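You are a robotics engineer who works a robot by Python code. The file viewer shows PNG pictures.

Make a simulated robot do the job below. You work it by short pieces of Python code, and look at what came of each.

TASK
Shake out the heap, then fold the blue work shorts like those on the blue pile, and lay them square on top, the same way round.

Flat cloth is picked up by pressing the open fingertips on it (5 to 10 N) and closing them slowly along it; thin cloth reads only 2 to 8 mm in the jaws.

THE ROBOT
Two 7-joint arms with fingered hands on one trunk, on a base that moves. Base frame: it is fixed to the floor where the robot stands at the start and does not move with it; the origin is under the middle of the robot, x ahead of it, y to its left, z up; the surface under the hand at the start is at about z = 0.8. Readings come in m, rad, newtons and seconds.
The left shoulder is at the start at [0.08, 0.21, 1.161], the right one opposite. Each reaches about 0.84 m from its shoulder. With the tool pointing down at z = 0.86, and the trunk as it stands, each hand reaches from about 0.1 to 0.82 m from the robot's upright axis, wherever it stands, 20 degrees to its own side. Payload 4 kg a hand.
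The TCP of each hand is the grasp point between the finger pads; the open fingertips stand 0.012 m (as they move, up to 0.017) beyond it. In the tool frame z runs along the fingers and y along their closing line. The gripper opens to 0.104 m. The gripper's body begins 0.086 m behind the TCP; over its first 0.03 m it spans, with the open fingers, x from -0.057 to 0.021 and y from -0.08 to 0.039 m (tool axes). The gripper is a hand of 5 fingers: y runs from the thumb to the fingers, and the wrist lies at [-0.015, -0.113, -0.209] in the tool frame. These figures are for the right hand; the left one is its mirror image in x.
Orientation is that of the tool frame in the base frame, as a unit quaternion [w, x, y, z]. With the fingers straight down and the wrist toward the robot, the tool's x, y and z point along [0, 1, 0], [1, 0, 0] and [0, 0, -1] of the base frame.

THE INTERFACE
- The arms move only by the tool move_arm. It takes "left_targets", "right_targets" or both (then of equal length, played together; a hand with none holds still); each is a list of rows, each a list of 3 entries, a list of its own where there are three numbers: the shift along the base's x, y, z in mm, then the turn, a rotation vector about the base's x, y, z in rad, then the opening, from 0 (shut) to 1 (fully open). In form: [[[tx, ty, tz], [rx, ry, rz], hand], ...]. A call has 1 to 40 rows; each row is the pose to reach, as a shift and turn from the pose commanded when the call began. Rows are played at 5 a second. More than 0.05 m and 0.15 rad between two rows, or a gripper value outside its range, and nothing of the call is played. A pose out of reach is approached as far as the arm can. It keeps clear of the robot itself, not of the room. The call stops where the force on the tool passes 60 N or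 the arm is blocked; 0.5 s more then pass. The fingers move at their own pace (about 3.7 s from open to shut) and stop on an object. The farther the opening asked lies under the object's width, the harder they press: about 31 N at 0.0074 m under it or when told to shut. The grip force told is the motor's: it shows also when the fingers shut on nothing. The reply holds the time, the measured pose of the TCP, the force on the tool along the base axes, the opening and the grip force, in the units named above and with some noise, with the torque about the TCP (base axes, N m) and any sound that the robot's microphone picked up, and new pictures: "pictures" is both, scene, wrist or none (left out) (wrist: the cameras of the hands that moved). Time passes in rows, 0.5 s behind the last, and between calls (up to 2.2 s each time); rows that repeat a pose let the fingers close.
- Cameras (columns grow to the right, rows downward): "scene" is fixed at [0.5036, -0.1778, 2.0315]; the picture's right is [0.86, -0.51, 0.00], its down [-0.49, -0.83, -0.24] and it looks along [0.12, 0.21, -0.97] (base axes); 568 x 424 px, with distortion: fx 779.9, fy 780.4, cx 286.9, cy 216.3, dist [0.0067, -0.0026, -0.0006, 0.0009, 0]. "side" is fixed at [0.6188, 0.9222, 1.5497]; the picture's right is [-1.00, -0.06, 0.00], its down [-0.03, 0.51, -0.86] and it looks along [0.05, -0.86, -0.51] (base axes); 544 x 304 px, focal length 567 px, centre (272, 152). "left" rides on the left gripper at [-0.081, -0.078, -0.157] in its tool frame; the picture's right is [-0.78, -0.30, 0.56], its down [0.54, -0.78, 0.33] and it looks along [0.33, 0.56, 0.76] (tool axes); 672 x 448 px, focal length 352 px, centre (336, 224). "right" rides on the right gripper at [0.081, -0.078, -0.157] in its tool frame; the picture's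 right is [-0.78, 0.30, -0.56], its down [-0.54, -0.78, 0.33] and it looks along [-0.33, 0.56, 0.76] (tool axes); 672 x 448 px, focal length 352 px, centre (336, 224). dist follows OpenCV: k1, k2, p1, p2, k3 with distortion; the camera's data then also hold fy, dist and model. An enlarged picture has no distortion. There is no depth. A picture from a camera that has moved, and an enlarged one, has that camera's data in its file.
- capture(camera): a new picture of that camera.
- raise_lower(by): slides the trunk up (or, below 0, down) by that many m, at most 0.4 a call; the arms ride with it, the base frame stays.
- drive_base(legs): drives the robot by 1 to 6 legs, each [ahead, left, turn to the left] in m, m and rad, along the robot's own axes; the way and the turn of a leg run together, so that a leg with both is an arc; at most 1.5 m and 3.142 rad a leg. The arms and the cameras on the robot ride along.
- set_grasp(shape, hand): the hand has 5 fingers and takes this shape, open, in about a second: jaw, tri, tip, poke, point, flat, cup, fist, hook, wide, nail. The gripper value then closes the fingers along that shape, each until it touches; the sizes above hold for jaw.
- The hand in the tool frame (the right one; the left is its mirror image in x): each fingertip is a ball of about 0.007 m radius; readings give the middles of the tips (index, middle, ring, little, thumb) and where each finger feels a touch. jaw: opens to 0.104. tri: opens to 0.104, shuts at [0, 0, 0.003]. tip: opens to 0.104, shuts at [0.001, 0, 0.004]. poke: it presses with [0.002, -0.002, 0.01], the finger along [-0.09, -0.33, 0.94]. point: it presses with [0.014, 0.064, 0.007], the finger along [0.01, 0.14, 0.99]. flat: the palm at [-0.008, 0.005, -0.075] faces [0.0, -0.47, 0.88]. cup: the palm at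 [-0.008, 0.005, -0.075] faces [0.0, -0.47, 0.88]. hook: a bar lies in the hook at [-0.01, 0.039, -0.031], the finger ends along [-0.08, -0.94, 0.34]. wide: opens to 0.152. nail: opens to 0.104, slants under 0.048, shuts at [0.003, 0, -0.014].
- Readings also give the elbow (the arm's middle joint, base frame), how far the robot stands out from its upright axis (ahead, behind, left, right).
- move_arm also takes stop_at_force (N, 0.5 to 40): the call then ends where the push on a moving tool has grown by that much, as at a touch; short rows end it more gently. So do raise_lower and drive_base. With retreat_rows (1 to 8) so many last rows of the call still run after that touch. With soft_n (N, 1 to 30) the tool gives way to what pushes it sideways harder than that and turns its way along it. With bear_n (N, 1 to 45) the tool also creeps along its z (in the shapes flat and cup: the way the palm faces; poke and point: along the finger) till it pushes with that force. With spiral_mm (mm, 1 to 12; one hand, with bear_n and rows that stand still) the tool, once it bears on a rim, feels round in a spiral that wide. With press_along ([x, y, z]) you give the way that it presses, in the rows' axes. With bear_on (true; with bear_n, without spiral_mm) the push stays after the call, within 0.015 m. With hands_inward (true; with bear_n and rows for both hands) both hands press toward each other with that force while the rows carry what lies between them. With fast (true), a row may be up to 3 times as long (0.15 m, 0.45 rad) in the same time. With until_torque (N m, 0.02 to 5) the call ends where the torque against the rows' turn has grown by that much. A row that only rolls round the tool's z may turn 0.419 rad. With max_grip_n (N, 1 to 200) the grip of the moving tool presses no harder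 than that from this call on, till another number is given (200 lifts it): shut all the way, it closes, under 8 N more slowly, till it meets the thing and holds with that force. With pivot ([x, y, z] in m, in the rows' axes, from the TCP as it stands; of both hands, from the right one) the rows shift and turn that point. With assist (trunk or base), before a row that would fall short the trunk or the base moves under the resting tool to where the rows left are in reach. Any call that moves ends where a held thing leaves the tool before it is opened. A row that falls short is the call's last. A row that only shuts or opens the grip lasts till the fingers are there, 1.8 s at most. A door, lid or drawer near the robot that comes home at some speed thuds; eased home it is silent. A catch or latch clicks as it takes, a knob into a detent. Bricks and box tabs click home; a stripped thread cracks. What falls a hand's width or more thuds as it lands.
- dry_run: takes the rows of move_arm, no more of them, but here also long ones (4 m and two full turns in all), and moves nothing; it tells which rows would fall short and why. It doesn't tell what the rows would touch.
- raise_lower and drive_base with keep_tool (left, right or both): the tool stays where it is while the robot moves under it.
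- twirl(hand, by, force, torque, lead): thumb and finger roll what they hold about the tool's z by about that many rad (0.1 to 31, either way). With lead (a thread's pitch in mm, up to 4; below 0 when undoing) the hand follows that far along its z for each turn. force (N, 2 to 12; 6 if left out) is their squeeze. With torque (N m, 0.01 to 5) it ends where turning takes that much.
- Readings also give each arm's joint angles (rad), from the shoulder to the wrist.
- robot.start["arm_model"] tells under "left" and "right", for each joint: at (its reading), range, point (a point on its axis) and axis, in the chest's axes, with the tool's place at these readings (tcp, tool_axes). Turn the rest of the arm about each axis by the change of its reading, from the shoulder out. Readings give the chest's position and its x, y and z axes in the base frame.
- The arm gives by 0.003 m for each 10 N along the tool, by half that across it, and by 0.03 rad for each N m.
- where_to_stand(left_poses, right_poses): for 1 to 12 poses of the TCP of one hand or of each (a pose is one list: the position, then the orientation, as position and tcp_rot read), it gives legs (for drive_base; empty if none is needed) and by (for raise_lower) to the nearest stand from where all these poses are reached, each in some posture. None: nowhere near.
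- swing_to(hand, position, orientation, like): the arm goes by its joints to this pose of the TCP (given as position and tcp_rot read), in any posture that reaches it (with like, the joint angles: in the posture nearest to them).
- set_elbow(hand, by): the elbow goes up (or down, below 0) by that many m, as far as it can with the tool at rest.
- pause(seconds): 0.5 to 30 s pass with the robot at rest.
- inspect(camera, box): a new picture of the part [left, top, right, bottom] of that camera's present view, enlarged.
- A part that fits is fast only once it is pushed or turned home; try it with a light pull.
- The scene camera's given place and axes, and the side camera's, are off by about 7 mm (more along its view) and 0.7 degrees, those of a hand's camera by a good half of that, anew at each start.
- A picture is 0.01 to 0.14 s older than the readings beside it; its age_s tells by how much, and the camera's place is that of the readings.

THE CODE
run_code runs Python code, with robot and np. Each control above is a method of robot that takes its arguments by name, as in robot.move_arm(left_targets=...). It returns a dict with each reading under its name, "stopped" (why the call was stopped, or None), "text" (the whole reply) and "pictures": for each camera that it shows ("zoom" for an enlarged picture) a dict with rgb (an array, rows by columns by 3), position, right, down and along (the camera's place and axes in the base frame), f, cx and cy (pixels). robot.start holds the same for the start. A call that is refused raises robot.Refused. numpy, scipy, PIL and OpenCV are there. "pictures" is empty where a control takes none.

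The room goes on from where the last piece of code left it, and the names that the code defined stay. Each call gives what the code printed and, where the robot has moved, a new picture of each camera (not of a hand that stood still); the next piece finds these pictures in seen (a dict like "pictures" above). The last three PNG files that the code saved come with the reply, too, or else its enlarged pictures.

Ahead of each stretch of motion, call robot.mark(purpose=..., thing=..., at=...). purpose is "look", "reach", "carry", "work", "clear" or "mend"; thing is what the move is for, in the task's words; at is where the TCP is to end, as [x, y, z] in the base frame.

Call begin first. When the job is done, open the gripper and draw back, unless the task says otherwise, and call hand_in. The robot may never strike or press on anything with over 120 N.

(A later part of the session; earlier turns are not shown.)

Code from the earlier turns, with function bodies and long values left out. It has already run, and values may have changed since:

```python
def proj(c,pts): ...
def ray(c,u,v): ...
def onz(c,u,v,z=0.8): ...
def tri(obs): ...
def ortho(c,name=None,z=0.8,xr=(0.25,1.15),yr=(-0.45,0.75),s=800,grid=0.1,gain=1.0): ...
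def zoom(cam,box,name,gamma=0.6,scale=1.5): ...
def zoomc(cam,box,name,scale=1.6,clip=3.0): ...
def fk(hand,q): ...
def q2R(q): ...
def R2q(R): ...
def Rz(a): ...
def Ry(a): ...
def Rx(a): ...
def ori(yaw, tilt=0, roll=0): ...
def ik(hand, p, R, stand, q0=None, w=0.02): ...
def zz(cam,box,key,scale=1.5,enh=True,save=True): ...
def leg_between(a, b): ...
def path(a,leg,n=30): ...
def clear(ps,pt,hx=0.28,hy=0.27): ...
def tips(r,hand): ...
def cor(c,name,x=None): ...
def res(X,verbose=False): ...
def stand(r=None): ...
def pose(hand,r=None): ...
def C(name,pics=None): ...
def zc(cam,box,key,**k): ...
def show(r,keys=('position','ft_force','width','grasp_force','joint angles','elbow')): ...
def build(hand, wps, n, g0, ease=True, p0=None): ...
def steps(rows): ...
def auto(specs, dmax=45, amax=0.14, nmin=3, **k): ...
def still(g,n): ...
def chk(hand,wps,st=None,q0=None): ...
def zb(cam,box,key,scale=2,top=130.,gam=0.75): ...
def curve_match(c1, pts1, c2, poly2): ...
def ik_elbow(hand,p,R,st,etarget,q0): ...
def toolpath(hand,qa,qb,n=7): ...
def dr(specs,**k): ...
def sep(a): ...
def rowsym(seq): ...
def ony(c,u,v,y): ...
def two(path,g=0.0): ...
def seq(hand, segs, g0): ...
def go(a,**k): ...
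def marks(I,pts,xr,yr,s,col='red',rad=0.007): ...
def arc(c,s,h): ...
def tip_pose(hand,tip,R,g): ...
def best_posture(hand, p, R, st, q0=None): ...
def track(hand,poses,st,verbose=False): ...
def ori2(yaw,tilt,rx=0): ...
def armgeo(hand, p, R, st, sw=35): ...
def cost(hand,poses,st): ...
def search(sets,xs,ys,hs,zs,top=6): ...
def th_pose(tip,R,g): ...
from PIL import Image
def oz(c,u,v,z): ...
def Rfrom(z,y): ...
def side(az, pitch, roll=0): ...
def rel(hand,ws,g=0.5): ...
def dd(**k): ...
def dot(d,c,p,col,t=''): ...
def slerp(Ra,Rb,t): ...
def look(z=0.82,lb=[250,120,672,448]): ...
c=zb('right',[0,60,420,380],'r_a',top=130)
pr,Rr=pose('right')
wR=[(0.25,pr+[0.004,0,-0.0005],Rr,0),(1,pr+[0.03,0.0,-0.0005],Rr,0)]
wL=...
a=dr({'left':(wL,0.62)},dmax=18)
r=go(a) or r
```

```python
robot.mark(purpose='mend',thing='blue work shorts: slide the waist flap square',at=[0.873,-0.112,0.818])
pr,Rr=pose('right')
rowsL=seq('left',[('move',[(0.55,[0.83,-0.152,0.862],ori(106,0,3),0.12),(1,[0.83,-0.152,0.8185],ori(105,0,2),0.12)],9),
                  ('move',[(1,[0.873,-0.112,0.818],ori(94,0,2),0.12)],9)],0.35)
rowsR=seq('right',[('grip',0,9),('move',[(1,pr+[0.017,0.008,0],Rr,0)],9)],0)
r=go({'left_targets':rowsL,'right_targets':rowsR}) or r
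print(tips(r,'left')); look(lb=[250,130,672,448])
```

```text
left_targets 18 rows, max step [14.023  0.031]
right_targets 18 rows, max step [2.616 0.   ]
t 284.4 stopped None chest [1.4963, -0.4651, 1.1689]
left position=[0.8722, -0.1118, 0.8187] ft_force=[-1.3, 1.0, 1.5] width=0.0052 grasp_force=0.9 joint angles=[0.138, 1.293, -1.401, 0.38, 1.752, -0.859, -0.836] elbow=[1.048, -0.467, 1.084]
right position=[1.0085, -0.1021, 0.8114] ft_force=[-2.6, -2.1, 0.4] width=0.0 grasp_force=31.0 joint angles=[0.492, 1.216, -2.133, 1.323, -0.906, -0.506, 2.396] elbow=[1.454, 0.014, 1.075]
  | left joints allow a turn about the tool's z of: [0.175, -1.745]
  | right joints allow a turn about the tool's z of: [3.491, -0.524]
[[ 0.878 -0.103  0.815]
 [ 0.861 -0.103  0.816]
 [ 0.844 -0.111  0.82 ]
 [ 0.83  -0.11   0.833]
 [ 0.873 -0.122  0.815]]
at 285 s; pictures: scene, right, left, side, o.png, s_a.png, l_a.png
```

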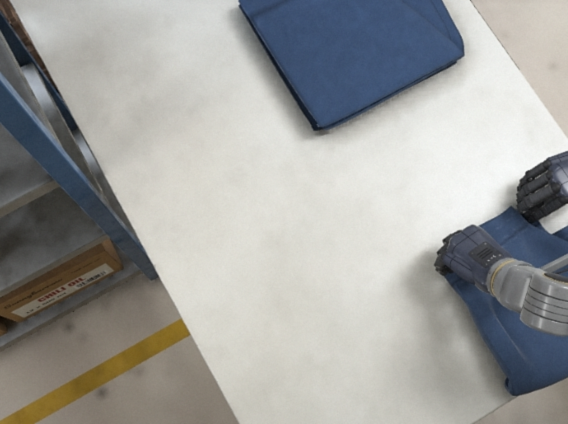

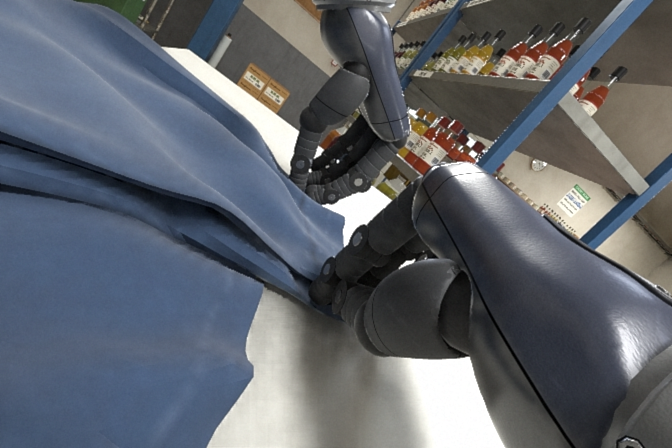

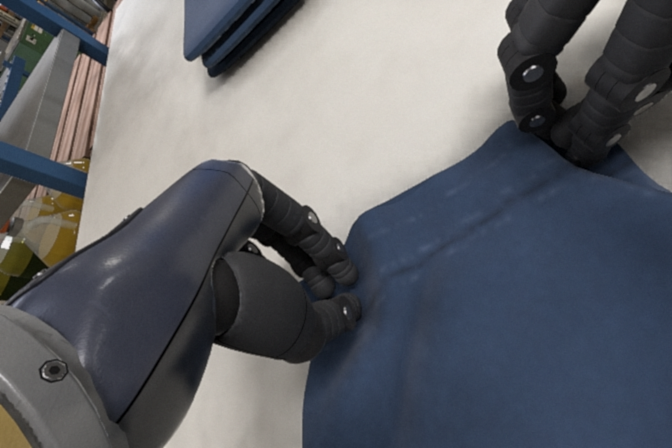

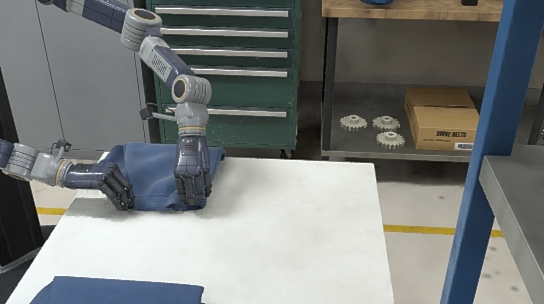

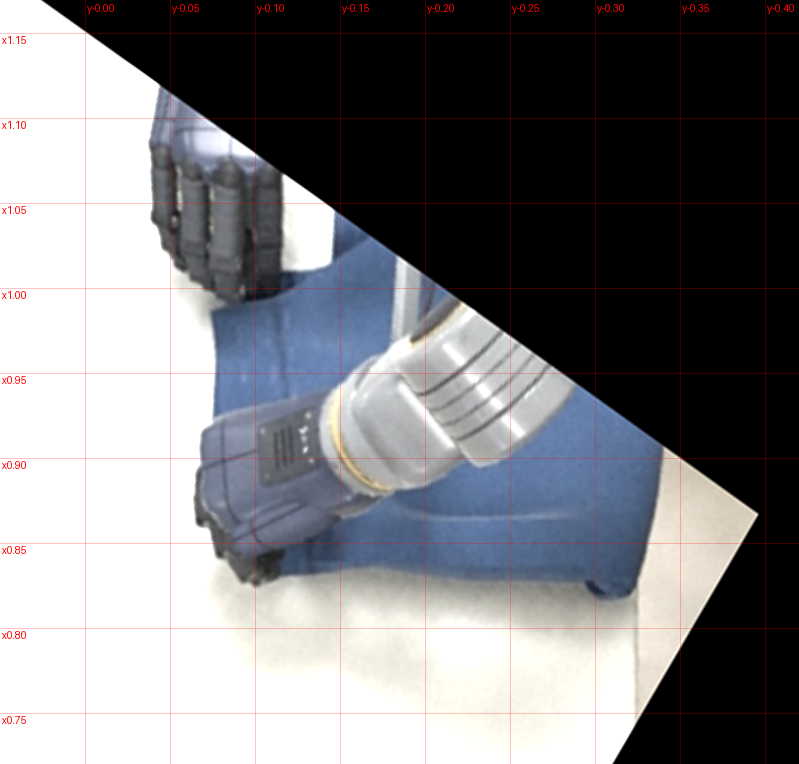

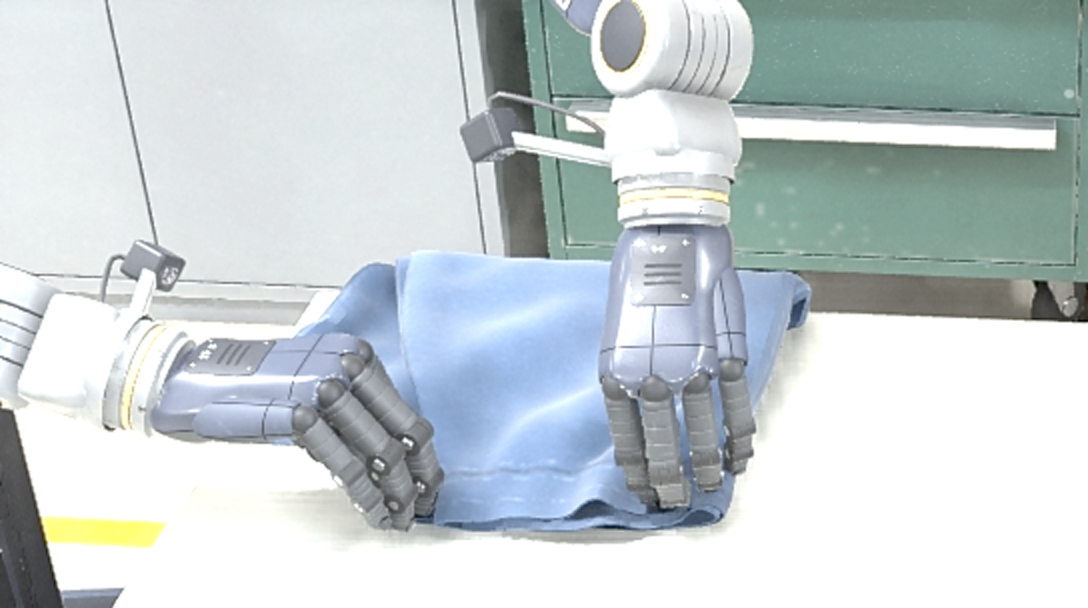

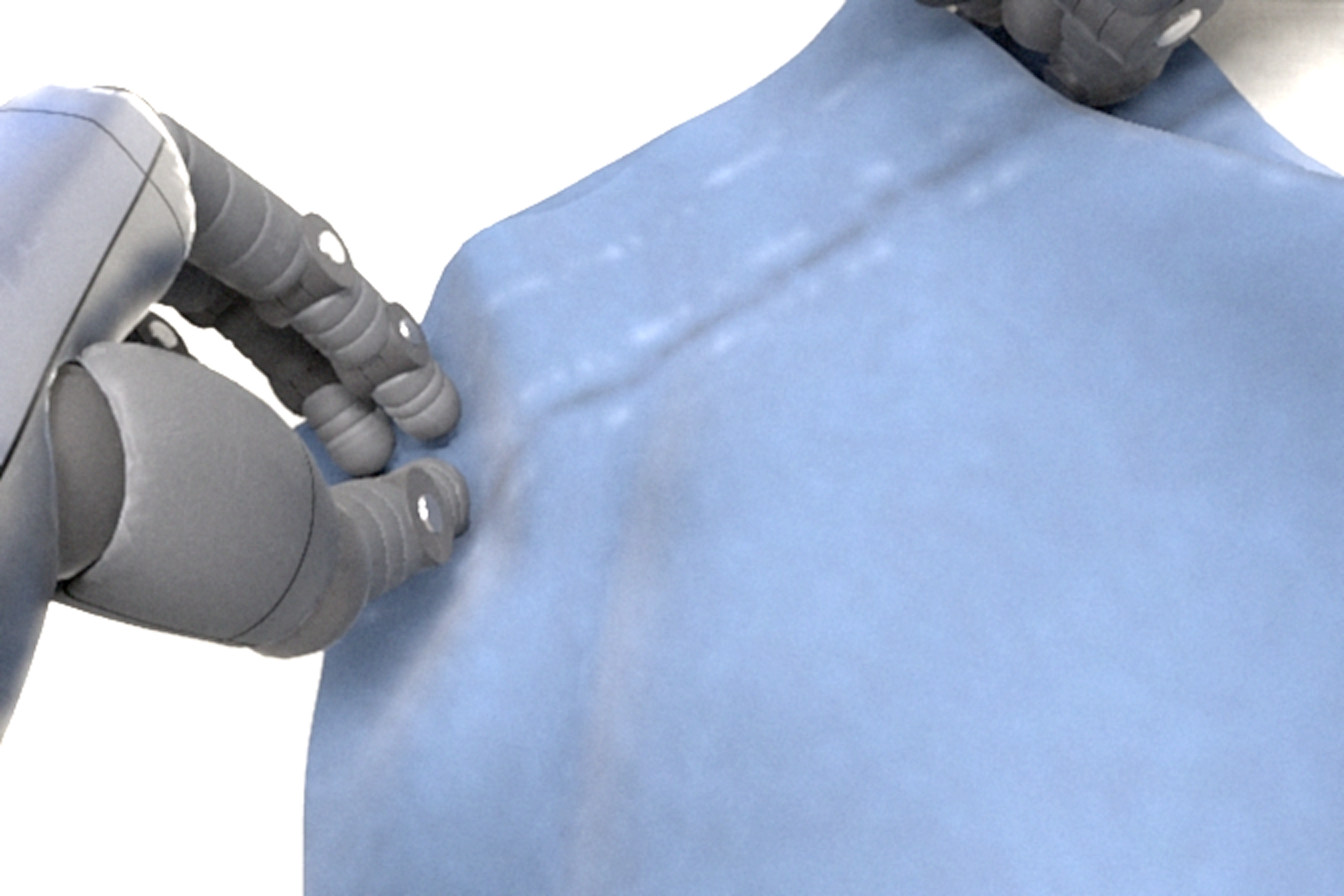

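```python
robot.mark(purpose='reach',thing='blue work shorts: the fold line, for carrying',at=[0.865,-0.33,0.81])
pl,Rl=pose('left'); pr,Rr=pose('right')
wL=[(0.3,pl+[0,-0.002,0.05],Rl,0.15),(1,[0.855,-0.33,0.96],ori(95,14),0.5)]
wR=[(0.3,pr+[0.012,0,0.05],Rr,0.15),(1,[1.13,-0.24,0.95],ori(155,22),0.5)]
a=dr({'left':(wL,0.12),'right':(wR,0)},dmax=34)
r=go(a) or r
```

```text
14 ['every row is in reach']
left_targets 14 rows, max step [33.208  0.037]
right_targets 14 rows, max step [26.685  0.072]
t 288.5 stopped None chest [1.4959, -0.4659, 1.168]
left position=[0.8557, -0.3298, 0.9602] ft_force=[-0.3, 1.6, -1.0] width=0.0511 grasp_force=0.1 joint angles=[1.038, 1.323, -1.335, 1.251, 1.869, -1.033, -0.819] elbow=[1.05, -0.719, 1.09]
right position=[1.1298, -0.2395, 0.9497] ft_force=[-2.0, -0.2, -1.2] width=0.0503 grasp_force=0.0 joint angles=[0.124, 1.712, -1.951, 2.082, 0.496, -1.506, 1.991] elbow=[1.359, -0.033, 1.218]
  | left joints allow a turn about the tool's z of: [1.396, -3.665]
  | right joints allow a turn about the tool's z of: [1.222, -0.698]
at 289 s; pictures: scene, right, left, side
```

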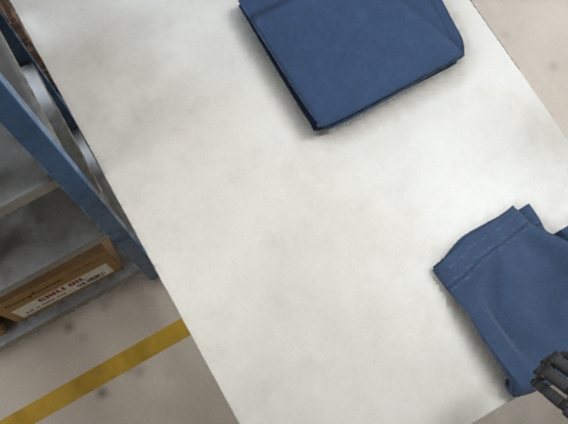

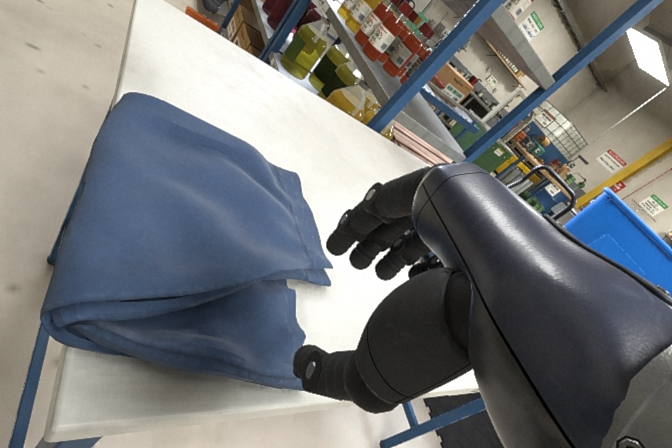

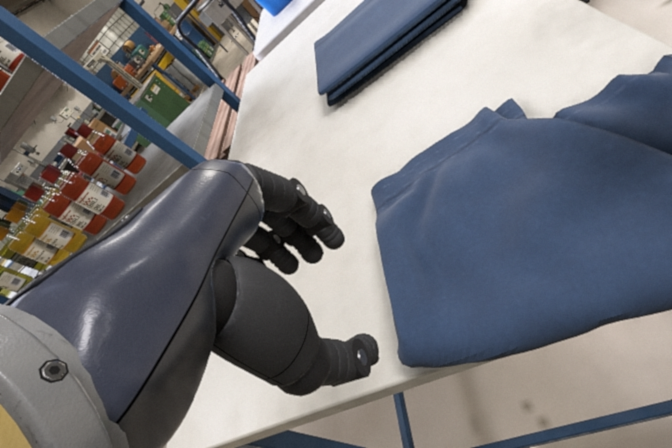

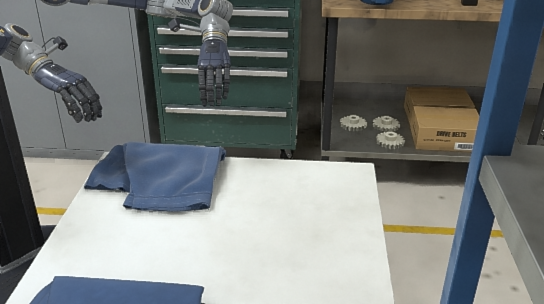

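```python
S=zb('side',[70,125,245,225],'s_a'); RA=zb('right',[20,80,380,410],'r_a',top=130); LA=zb('left',[340,40,672,390],'l_a',top=130); SC=zb('scene',[400,190,568,410],'sc_a',top=120)
xr=(0.78,1.16); yr=(-0.41,-0.03); s=1700
ims=[]
for c_,n in [(RA,'a'),(LA,'b'),(SC,'c'),(S,'d')]:
    ortho(c_,'t_'+n+'.png',z=0.82,xr=xr,yr=yr,s=s,grid=0.05,gain=1.0); ims.append(np.array(Image.open('t_'+n+'.png')))
Image.fromarray(np.vstack([np.hstack(ims[:2]),np.hstack(ims[2:])])).save('o.png')
Image.fromarray(S['rgb']).save('s_a.png'); Image.fromarray(RA['rgb']).save('r_a.png')
import os
for n in 'abcd': os.remove('t_'+n+'.png')
```

```text
at 289 s; pictures: o.png, s_a.png, r_a.png
```

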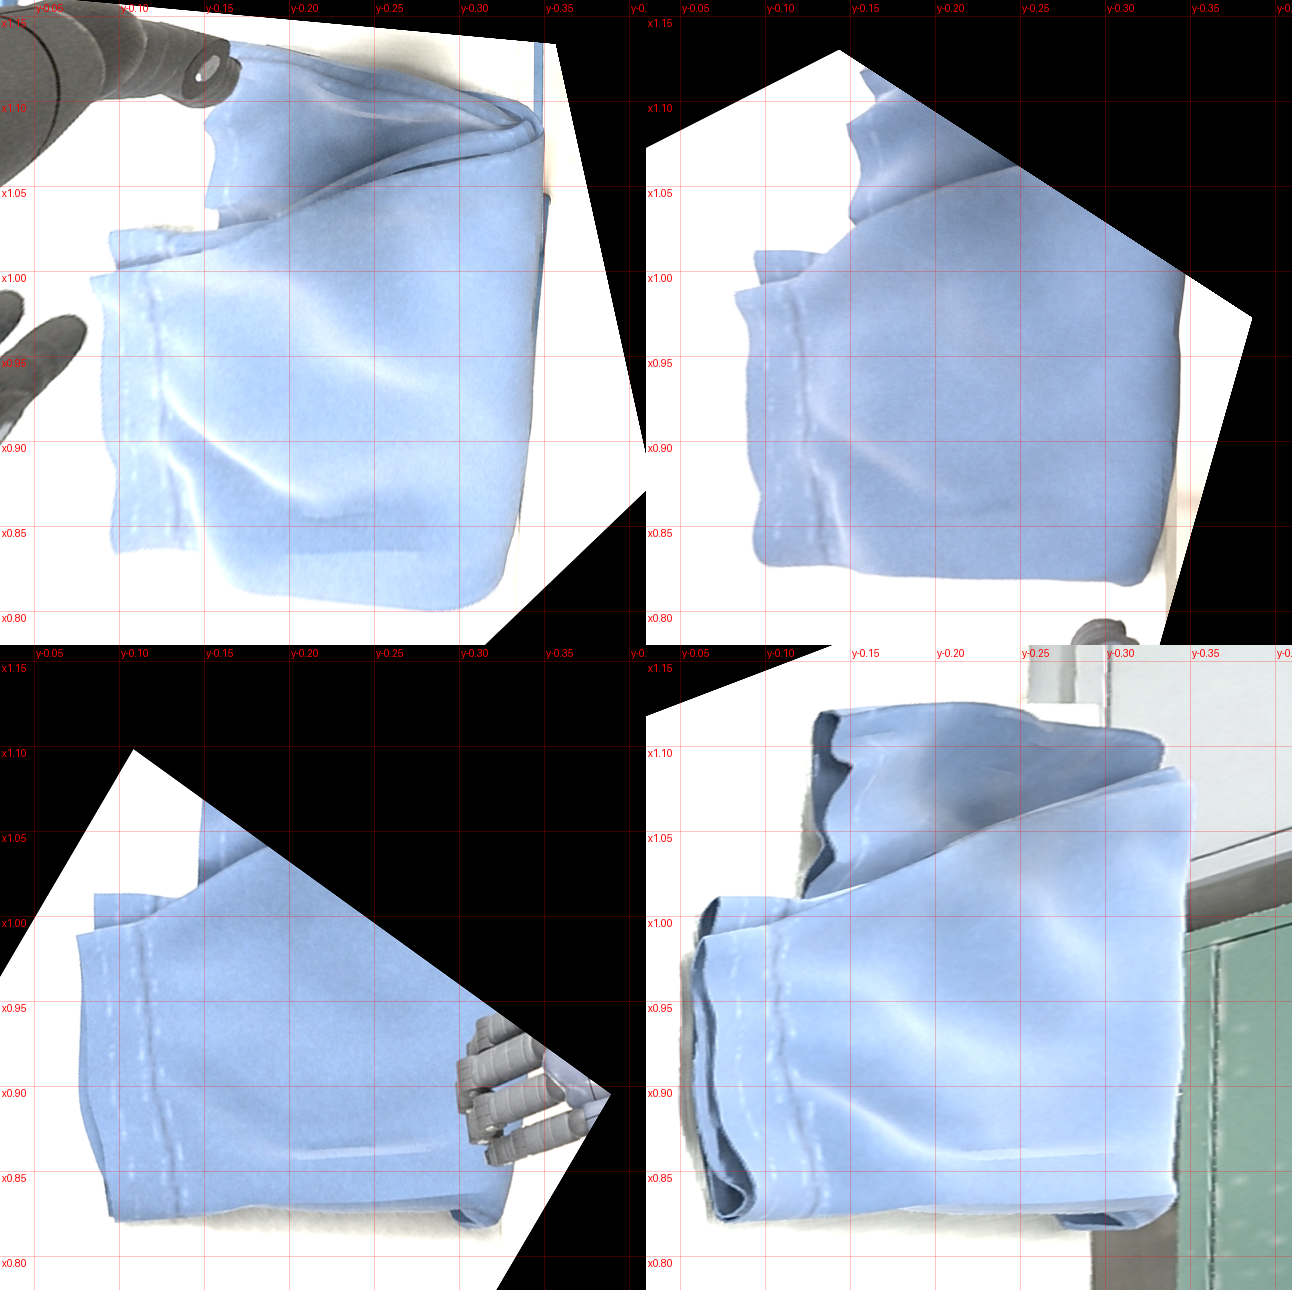

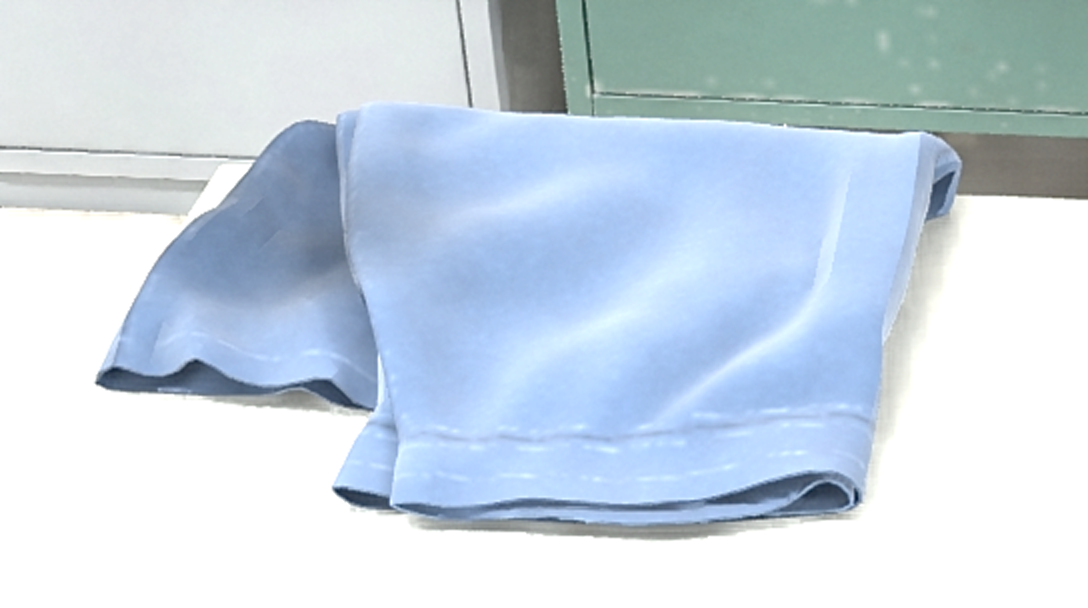

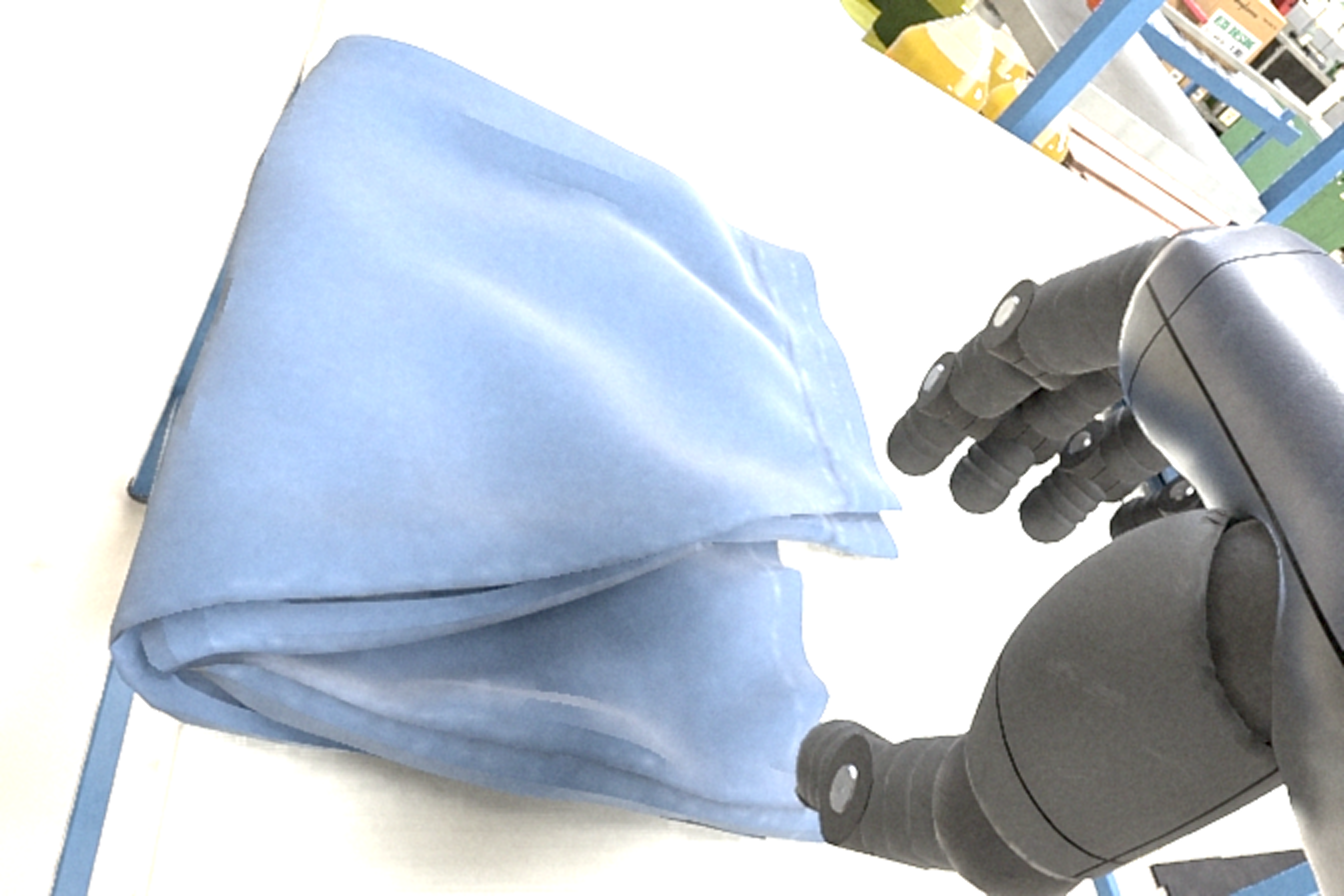

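```python
RL=ori(92,55); RR=ori(143,55); g=0.6
def tp(h,p,R,g): return tip_pose(h,p,R,g)
wL=[(0.5,)+tp('left',[0.868,-0.33,0.895],ori(93,45),g),(0.72,)+tp('left',[0.868,-0.318,0.856],RL,g),(0.86,)+tp('left',[0.868,-0.299,0.846],RL,g),(1,)+tp('left',[0.868,-0.297,0.816],RL,g)]
wR=[(0.5,)+tp('right',[1.075,-0.338,0.905],ori(147,45),g),(0.72,)+tp('right',[1.058,-0.338,0.86],RR,g),(0.86,)+tp('right',[1.046,-0.317,0.85],RR,g),(1,)+tp('right',[1.045,-0.314,0.816],RR,g)]
a=dr({'left':(wL,0.5),'right':(wR,0.5)},dmax=26)
chk('left',wL[-1:]+[(1,)+tp('left',[0.868,-0.331,0.816],RL,0)]); chk('right',wR[-1:]+[(1,)+tp('right',[1.045,-0.333,0.816],RR,0)])
for h,w in [('left',wL),('right',wR)]:
    for x in w: print(h,'thumb',np.round(x[1]+x[2]@np.array([0,-(0.008+0.052*g),0.003]),3))
print('nose top',tri([(S,365,103),(RA,160,615)]),tri([(S,925,133),(RA,355,38)]))
```

```text
14 ['every row is in reach']
left [ 0.863 -0.322  0.787] q [ 0.808  0.744 -0.886  0.466  2.364 -1.344 -2.075] err 0.000 0.000 elbow [ 1.119 -0.635  0.939] wrist [ 0.856 -0.558  0.814]
left [ 0.862 -0.338  0.812] q [ 0.919  0.727 -0.919  0.617  2.316 -1.325 -1.976] err 0.000 0.000 elbow [ 1.129 -0.655  0.936] wrist [ 0.855 -0.575  0.839]
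right [ 1.068 -0.324  0.787] q [-0.675  1.042 -2.247  1.03   0.068 -1.882  2.419] err 0.000 0.000 elbow [ 1.294 -0.245  1.029] wrist [ 1.266 -0.454  0.814]
right [ 1.054 -0.332  0.812] q [-0.678  1.104 -2.222  1.06   0.084 -1.88   2.371] err 0.000 0.000 elbow [ 1.286 -0.246  1.045] wrist [ 1.252 -0.463  0.839]
left thumb [ 0.865 -0.385  0.841]
left thumb [ 0.864 -0.363  0.793]
left thumb [ 0.864 -0.344  0.783]
left thumb [ 0.864 -0.342  0.753]
right thumb [ 1.124 -0.363  0.851]
right thumb [ 1.097 -0.36   0.797]
right thumb [ 1.085 -0.339  0.787]
right thumb [ 1.084 -0.336  0.753]
nose top (array([ 1.078, -0.343,  0.824]), [0.00046524223589483886, 0.00046524223589442773]) (array([ 0.832, -0.322,  0.831]), [4.982409893610112e-05, 4.982409893637639e-05])
at 289 s; pictures: scene, side
```

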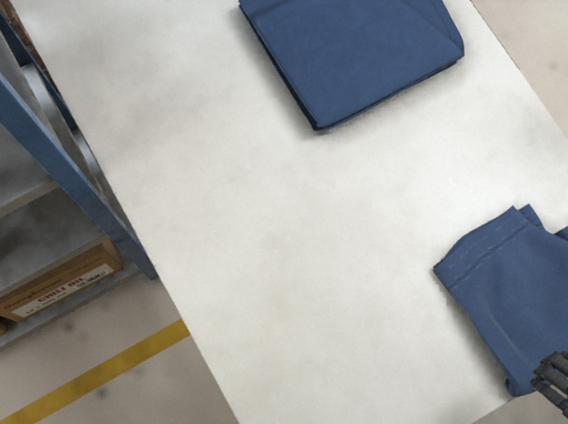

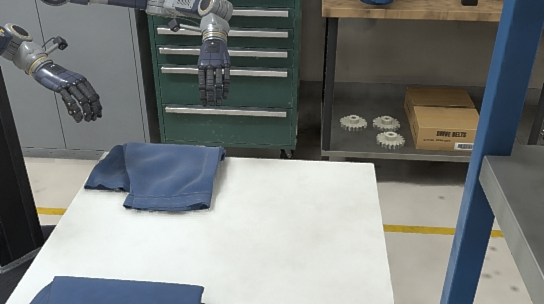

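```python
wL=[(0.55,)+tp('left',[0.868,-0.33,0.893],ori(93,45),g),(0.82,)+tp('left',[0.868,-0.318,0.853],RL,g),(1,)+tp('left',[0.868,-0.298,0.843],RL,g)]
wR=[(0.55,)+tp('right',[1.075,-0.345,0.90],ori(147,45),g),(0.82,)+tp('right',[1.058,-0.342,0.85],RR,g),(1,)+tp('right',[1.046,-0.318,0.838],RR,g)]
a=dr({'left':(wL,0.5),'right':(wR,0.5)},dmax=26)
r=go(a) or r
print(tips(r,'left'),tips(r,'right'))
```

```text
13 ['every row is in reach']
left_targets 13 rows, max step [17.795  0.086]
right_targets 13 rows, max step [24.269  0.082]
t 292.1 stopped None chest [1.4958, -0.4671, 1.1693]
left position=[0.8627, -0.3224, 0.8135] ft_force=[-2.2, 0.8, -2.5] width=0.0603 grasp_force=0.0 joint angles=[0.901, 0.738, -0.979, 0.635, 2.379, -1.274, -1.979] elbow=[1.127, -0.654, 0.94]
right position=[1.0691, -0.3276, 0.8093] ft_force=[-0.6, -3.7, -1.2] width=0.0614 grasp_force=0.0 joint angles=[-0.668, 1.119, -2.278, 1.126, 0.129, -1.925, 2.428] elbow=[1.284, -0.244, 1.05]
  | left joints allow a turn about the tool's z of: [0.524, -1.047]
  | right joints allow a turn about the tool's z of: [0.873, -2.269]
[[ 0.867 -0.298  0.841]
 [ 0.85  -0.298  0.843]
 [ 0.834 -0.303  0.844]
 [ 0.819 -0.311  0.854]
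 [ 0.863 -0.342  0.779]] [[ 1.046 -0.318  0.837]
 [ 1.055 -0.304  0.838]
 [ 1.069 -0.291  0.839]
 [ 1.084 -0.285  0.85 ]
 [ 1.085 -0.34   0.776]]
at 292 s; pictures: scene, right, left, side
```

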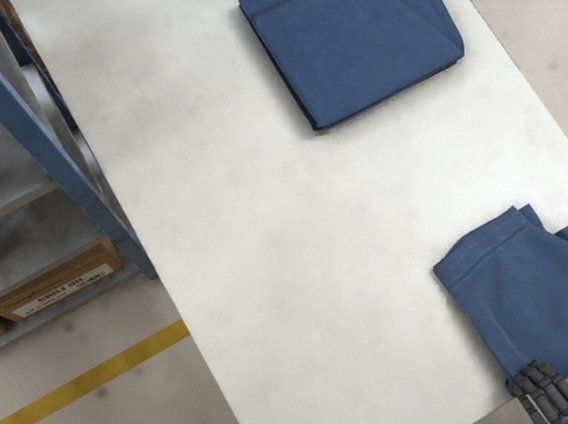

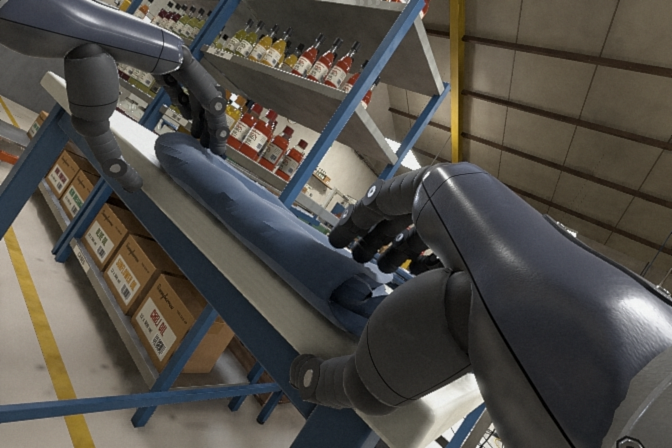

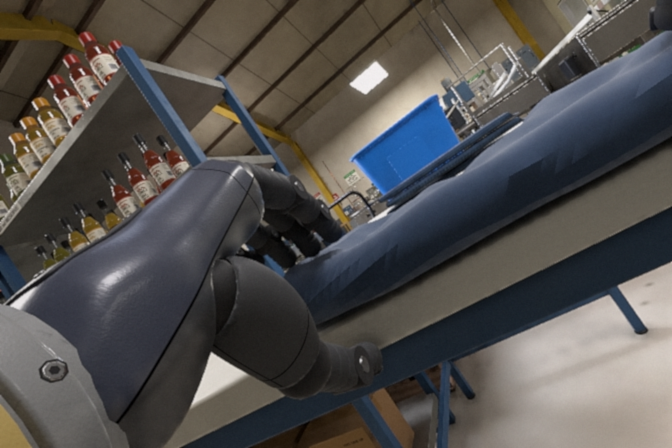

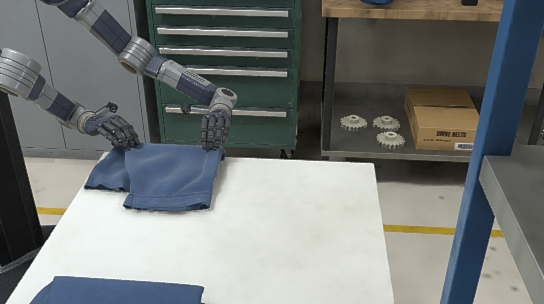

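```python
rowsL=seq('left',[('move',[(1,)+tp('left',[0.868,-0.296,0.816],RL,g)],4),('move',[(1,)+tp('left',[0.868,-0.329,0.8155],RL,g)],6)],g)
rowsR=seq('right',[('move',[(1,)+tp('right',[1.045,-0.316,0.816],RR,g)],4),('move',[(1,)+tp('right',[1.045,-0.333,0.8155],RR,g)],6)],g)
r=go({'left_targets':rowsL,'right_targets':rowsR}) or r
print(tips(r,'left'),tips(r,'right'))
cs=cor(robot.capture(camera='scene')['pictures']['scene'],'scene')
ortho(cs,'o.png',z=0.82,xr=(0.76,1.15),yr=(-0.42,-0.03),s=1700,grid=0.05,gain=1.6)
zb('side',[70,105,245,225],'s_a')
```

```text
left_targets 10 rows, max step [7.816 0.002]
right_targets 10 rows, max step [6.578 0.002]
t 294.7 stopped None chest [1.4962, -0.4672, 1.1681]
left position=[0.863, -0.3537, 0.7879] ft_force=[-2.7, 3.5, -1.1] width=0.0611 grasp_force=0.1 joint angles=[0.899, 0.744, -0.941, 0.494, 2.374, -1.391, -2.077] elbow=[1.126, -0.654, 0.94]
right position=[1.0682, -0.3431, 0.7873] ft_force=[-2.0, -2.4, 0.1] width=0.0622 grasp_force=0.1 joint angles=[-0.735, 1.025, -2.197, 0.977, 0.061, -1.897, 2.388] elbow=[1.297, -0.26, 1.022]
  | left joints allow a turn about the tool's z of: [0.349, -1.222]
  | right joints allow a turn about the tool's z of: [1.047, -2.443]
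[[ 0.868 -0.328  0.817]
 [ 0.851 -0.329  0.817]
 [ 0.835 -0.333  0.82 ]
 [ 0.82  -0.343  0.829]
 [ 0.863 -0.373  0.754]] [[ 1.044 -0.332  0.817]
 [ 1.055 -0.32   0.817]
 [ 1.068 -0.307  0.818]
 [ 1.083 -0.301  0.829]
 [ 1.084 -0.354  0.753]]
at 295 s; pictures: scene, right, left, side, o.png, s_a.png
```

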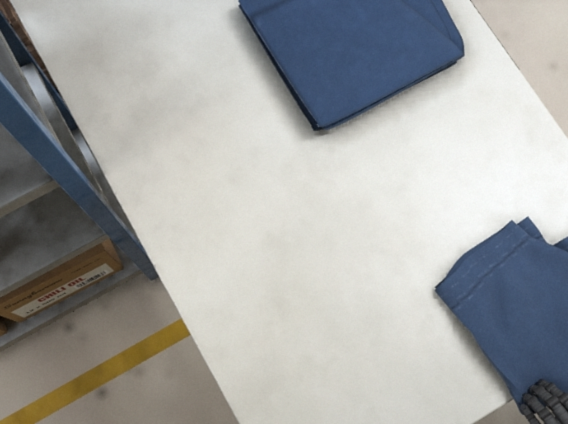

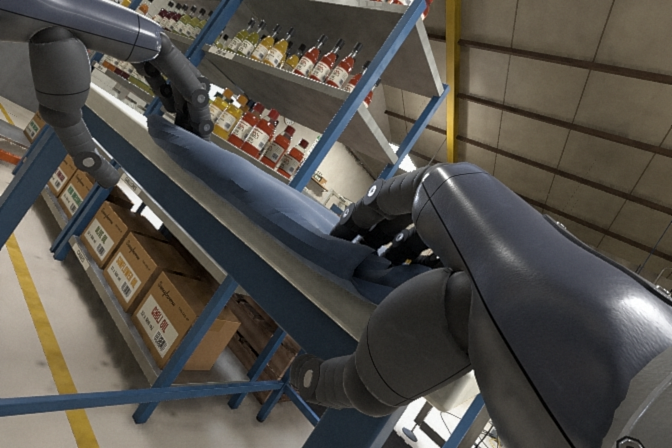

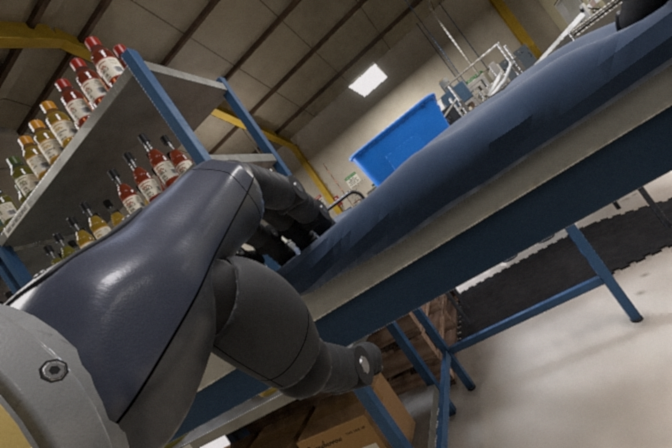

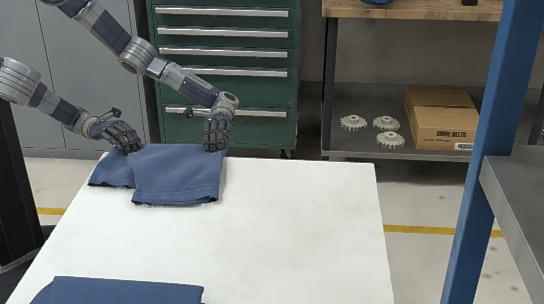

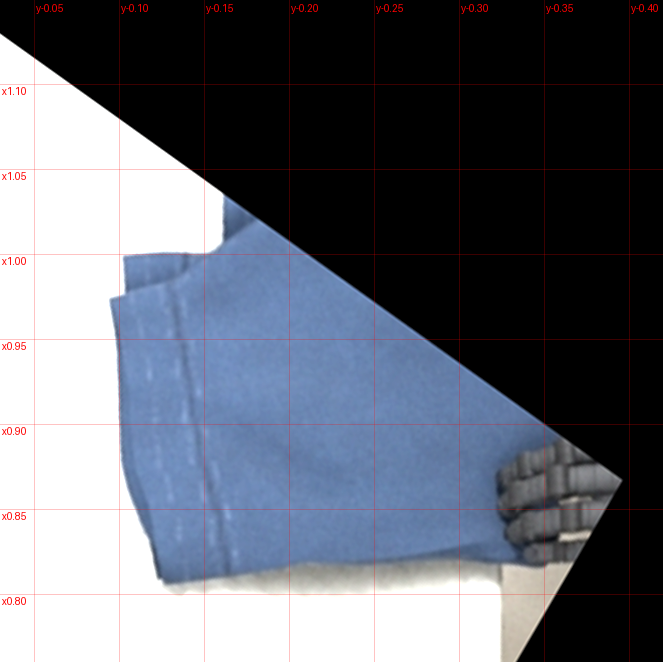

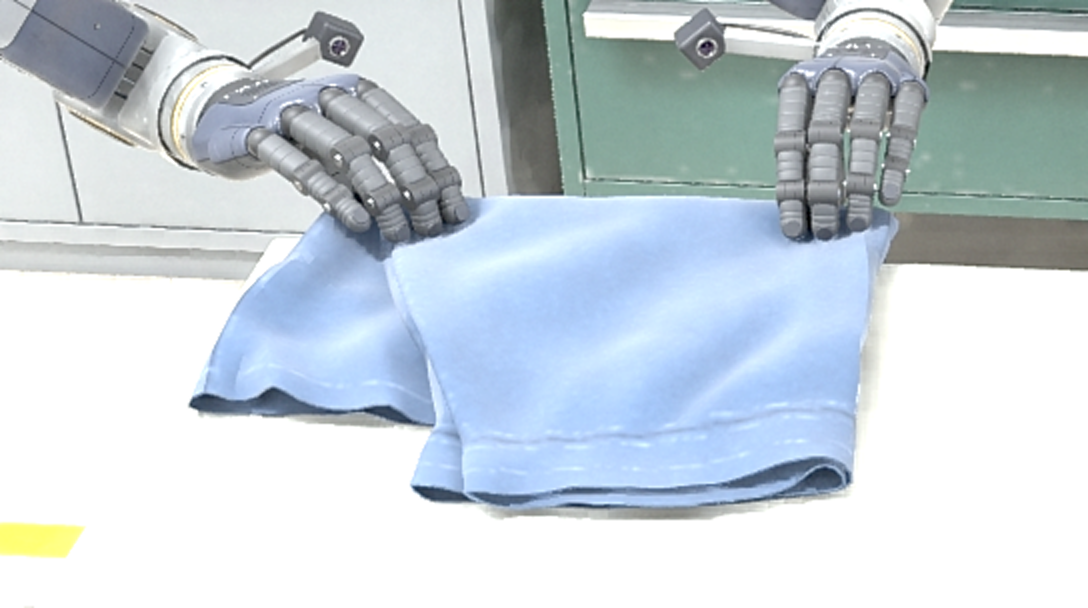

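```python
rowsL=seq('left',[('move',[(1,)+tp('left',[0.868,-0.331,0.8175],RL,0)],11),('grip',0,2)],g)
rowsR=seq('right',[('move',[(1,)+tp('right',[1.044,-0.338,0.8185],RR,0)],11),('grip',0,2)],g)
r=go({'left_targets':rowsL,'right_targets':rowsR}) or r
print(tips(r,'left'),tips(r,'right'))
zb('right',[100,60,460,400],'r_a',top=110); zb('left',[220,120,560,400],'l_a',top=110)
```

```text
left_targets 13 rows, max step [3.447 0.001]
right_targets 13 rows, max step [3.634 0.001]
t 297.8 stopped None chest [1.4966, -0.4675, 1.1688]
left position=[0.8626, -0.3382, 0.8149] ft_force=[-2.7, 2.1, 0.9] width=0.0 grasp_force=31.0 joint angles=[0.935, 0.744, -0.993, 0.632, 2.381, -1.311, -1.984] elbow=[1.1279, -0.661, 0.941]
right position=[1.0525, -0.3374, 0.8157] ft_force=[-1.7, -2.0, 0.3] width=0.0 grasp_force=31.2 joint angles=[-0.675, 1.098, -2.19, 1.061, 0.052, -1.888, 2.346] elbow=[1.288, -0.245, 1.042]
  | left_mean force: [-3.0, 1.33, -0.57]
  | right_mean force: [-1.03, -2.32, -0.61]
  | left joints allow a turn about the tool's z of: [0.524, -1.047]
  | right joints allow a turn about the tool's z of: [1.047, -2.269]
[[ 0.868 -0.33   0.818]
 [ 0.851 -0.332  0.817]
 [ 0.835 -0.337  0.817]
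 [ 0.82  -0.348  0.823]
 [ 0.863 -0.342  0.803]] [[ 1.044 -0.337  0.817]
 [ 1.055 -0.324  0.817]
 [ 1.068 -0.314  0.817]
 [ 1.085 -0.308  0.824]
 [ 1.057 -0.341  0.802]]
at 299 s; pictures: scene, right, left, side, r_a.png, l_a.png
```

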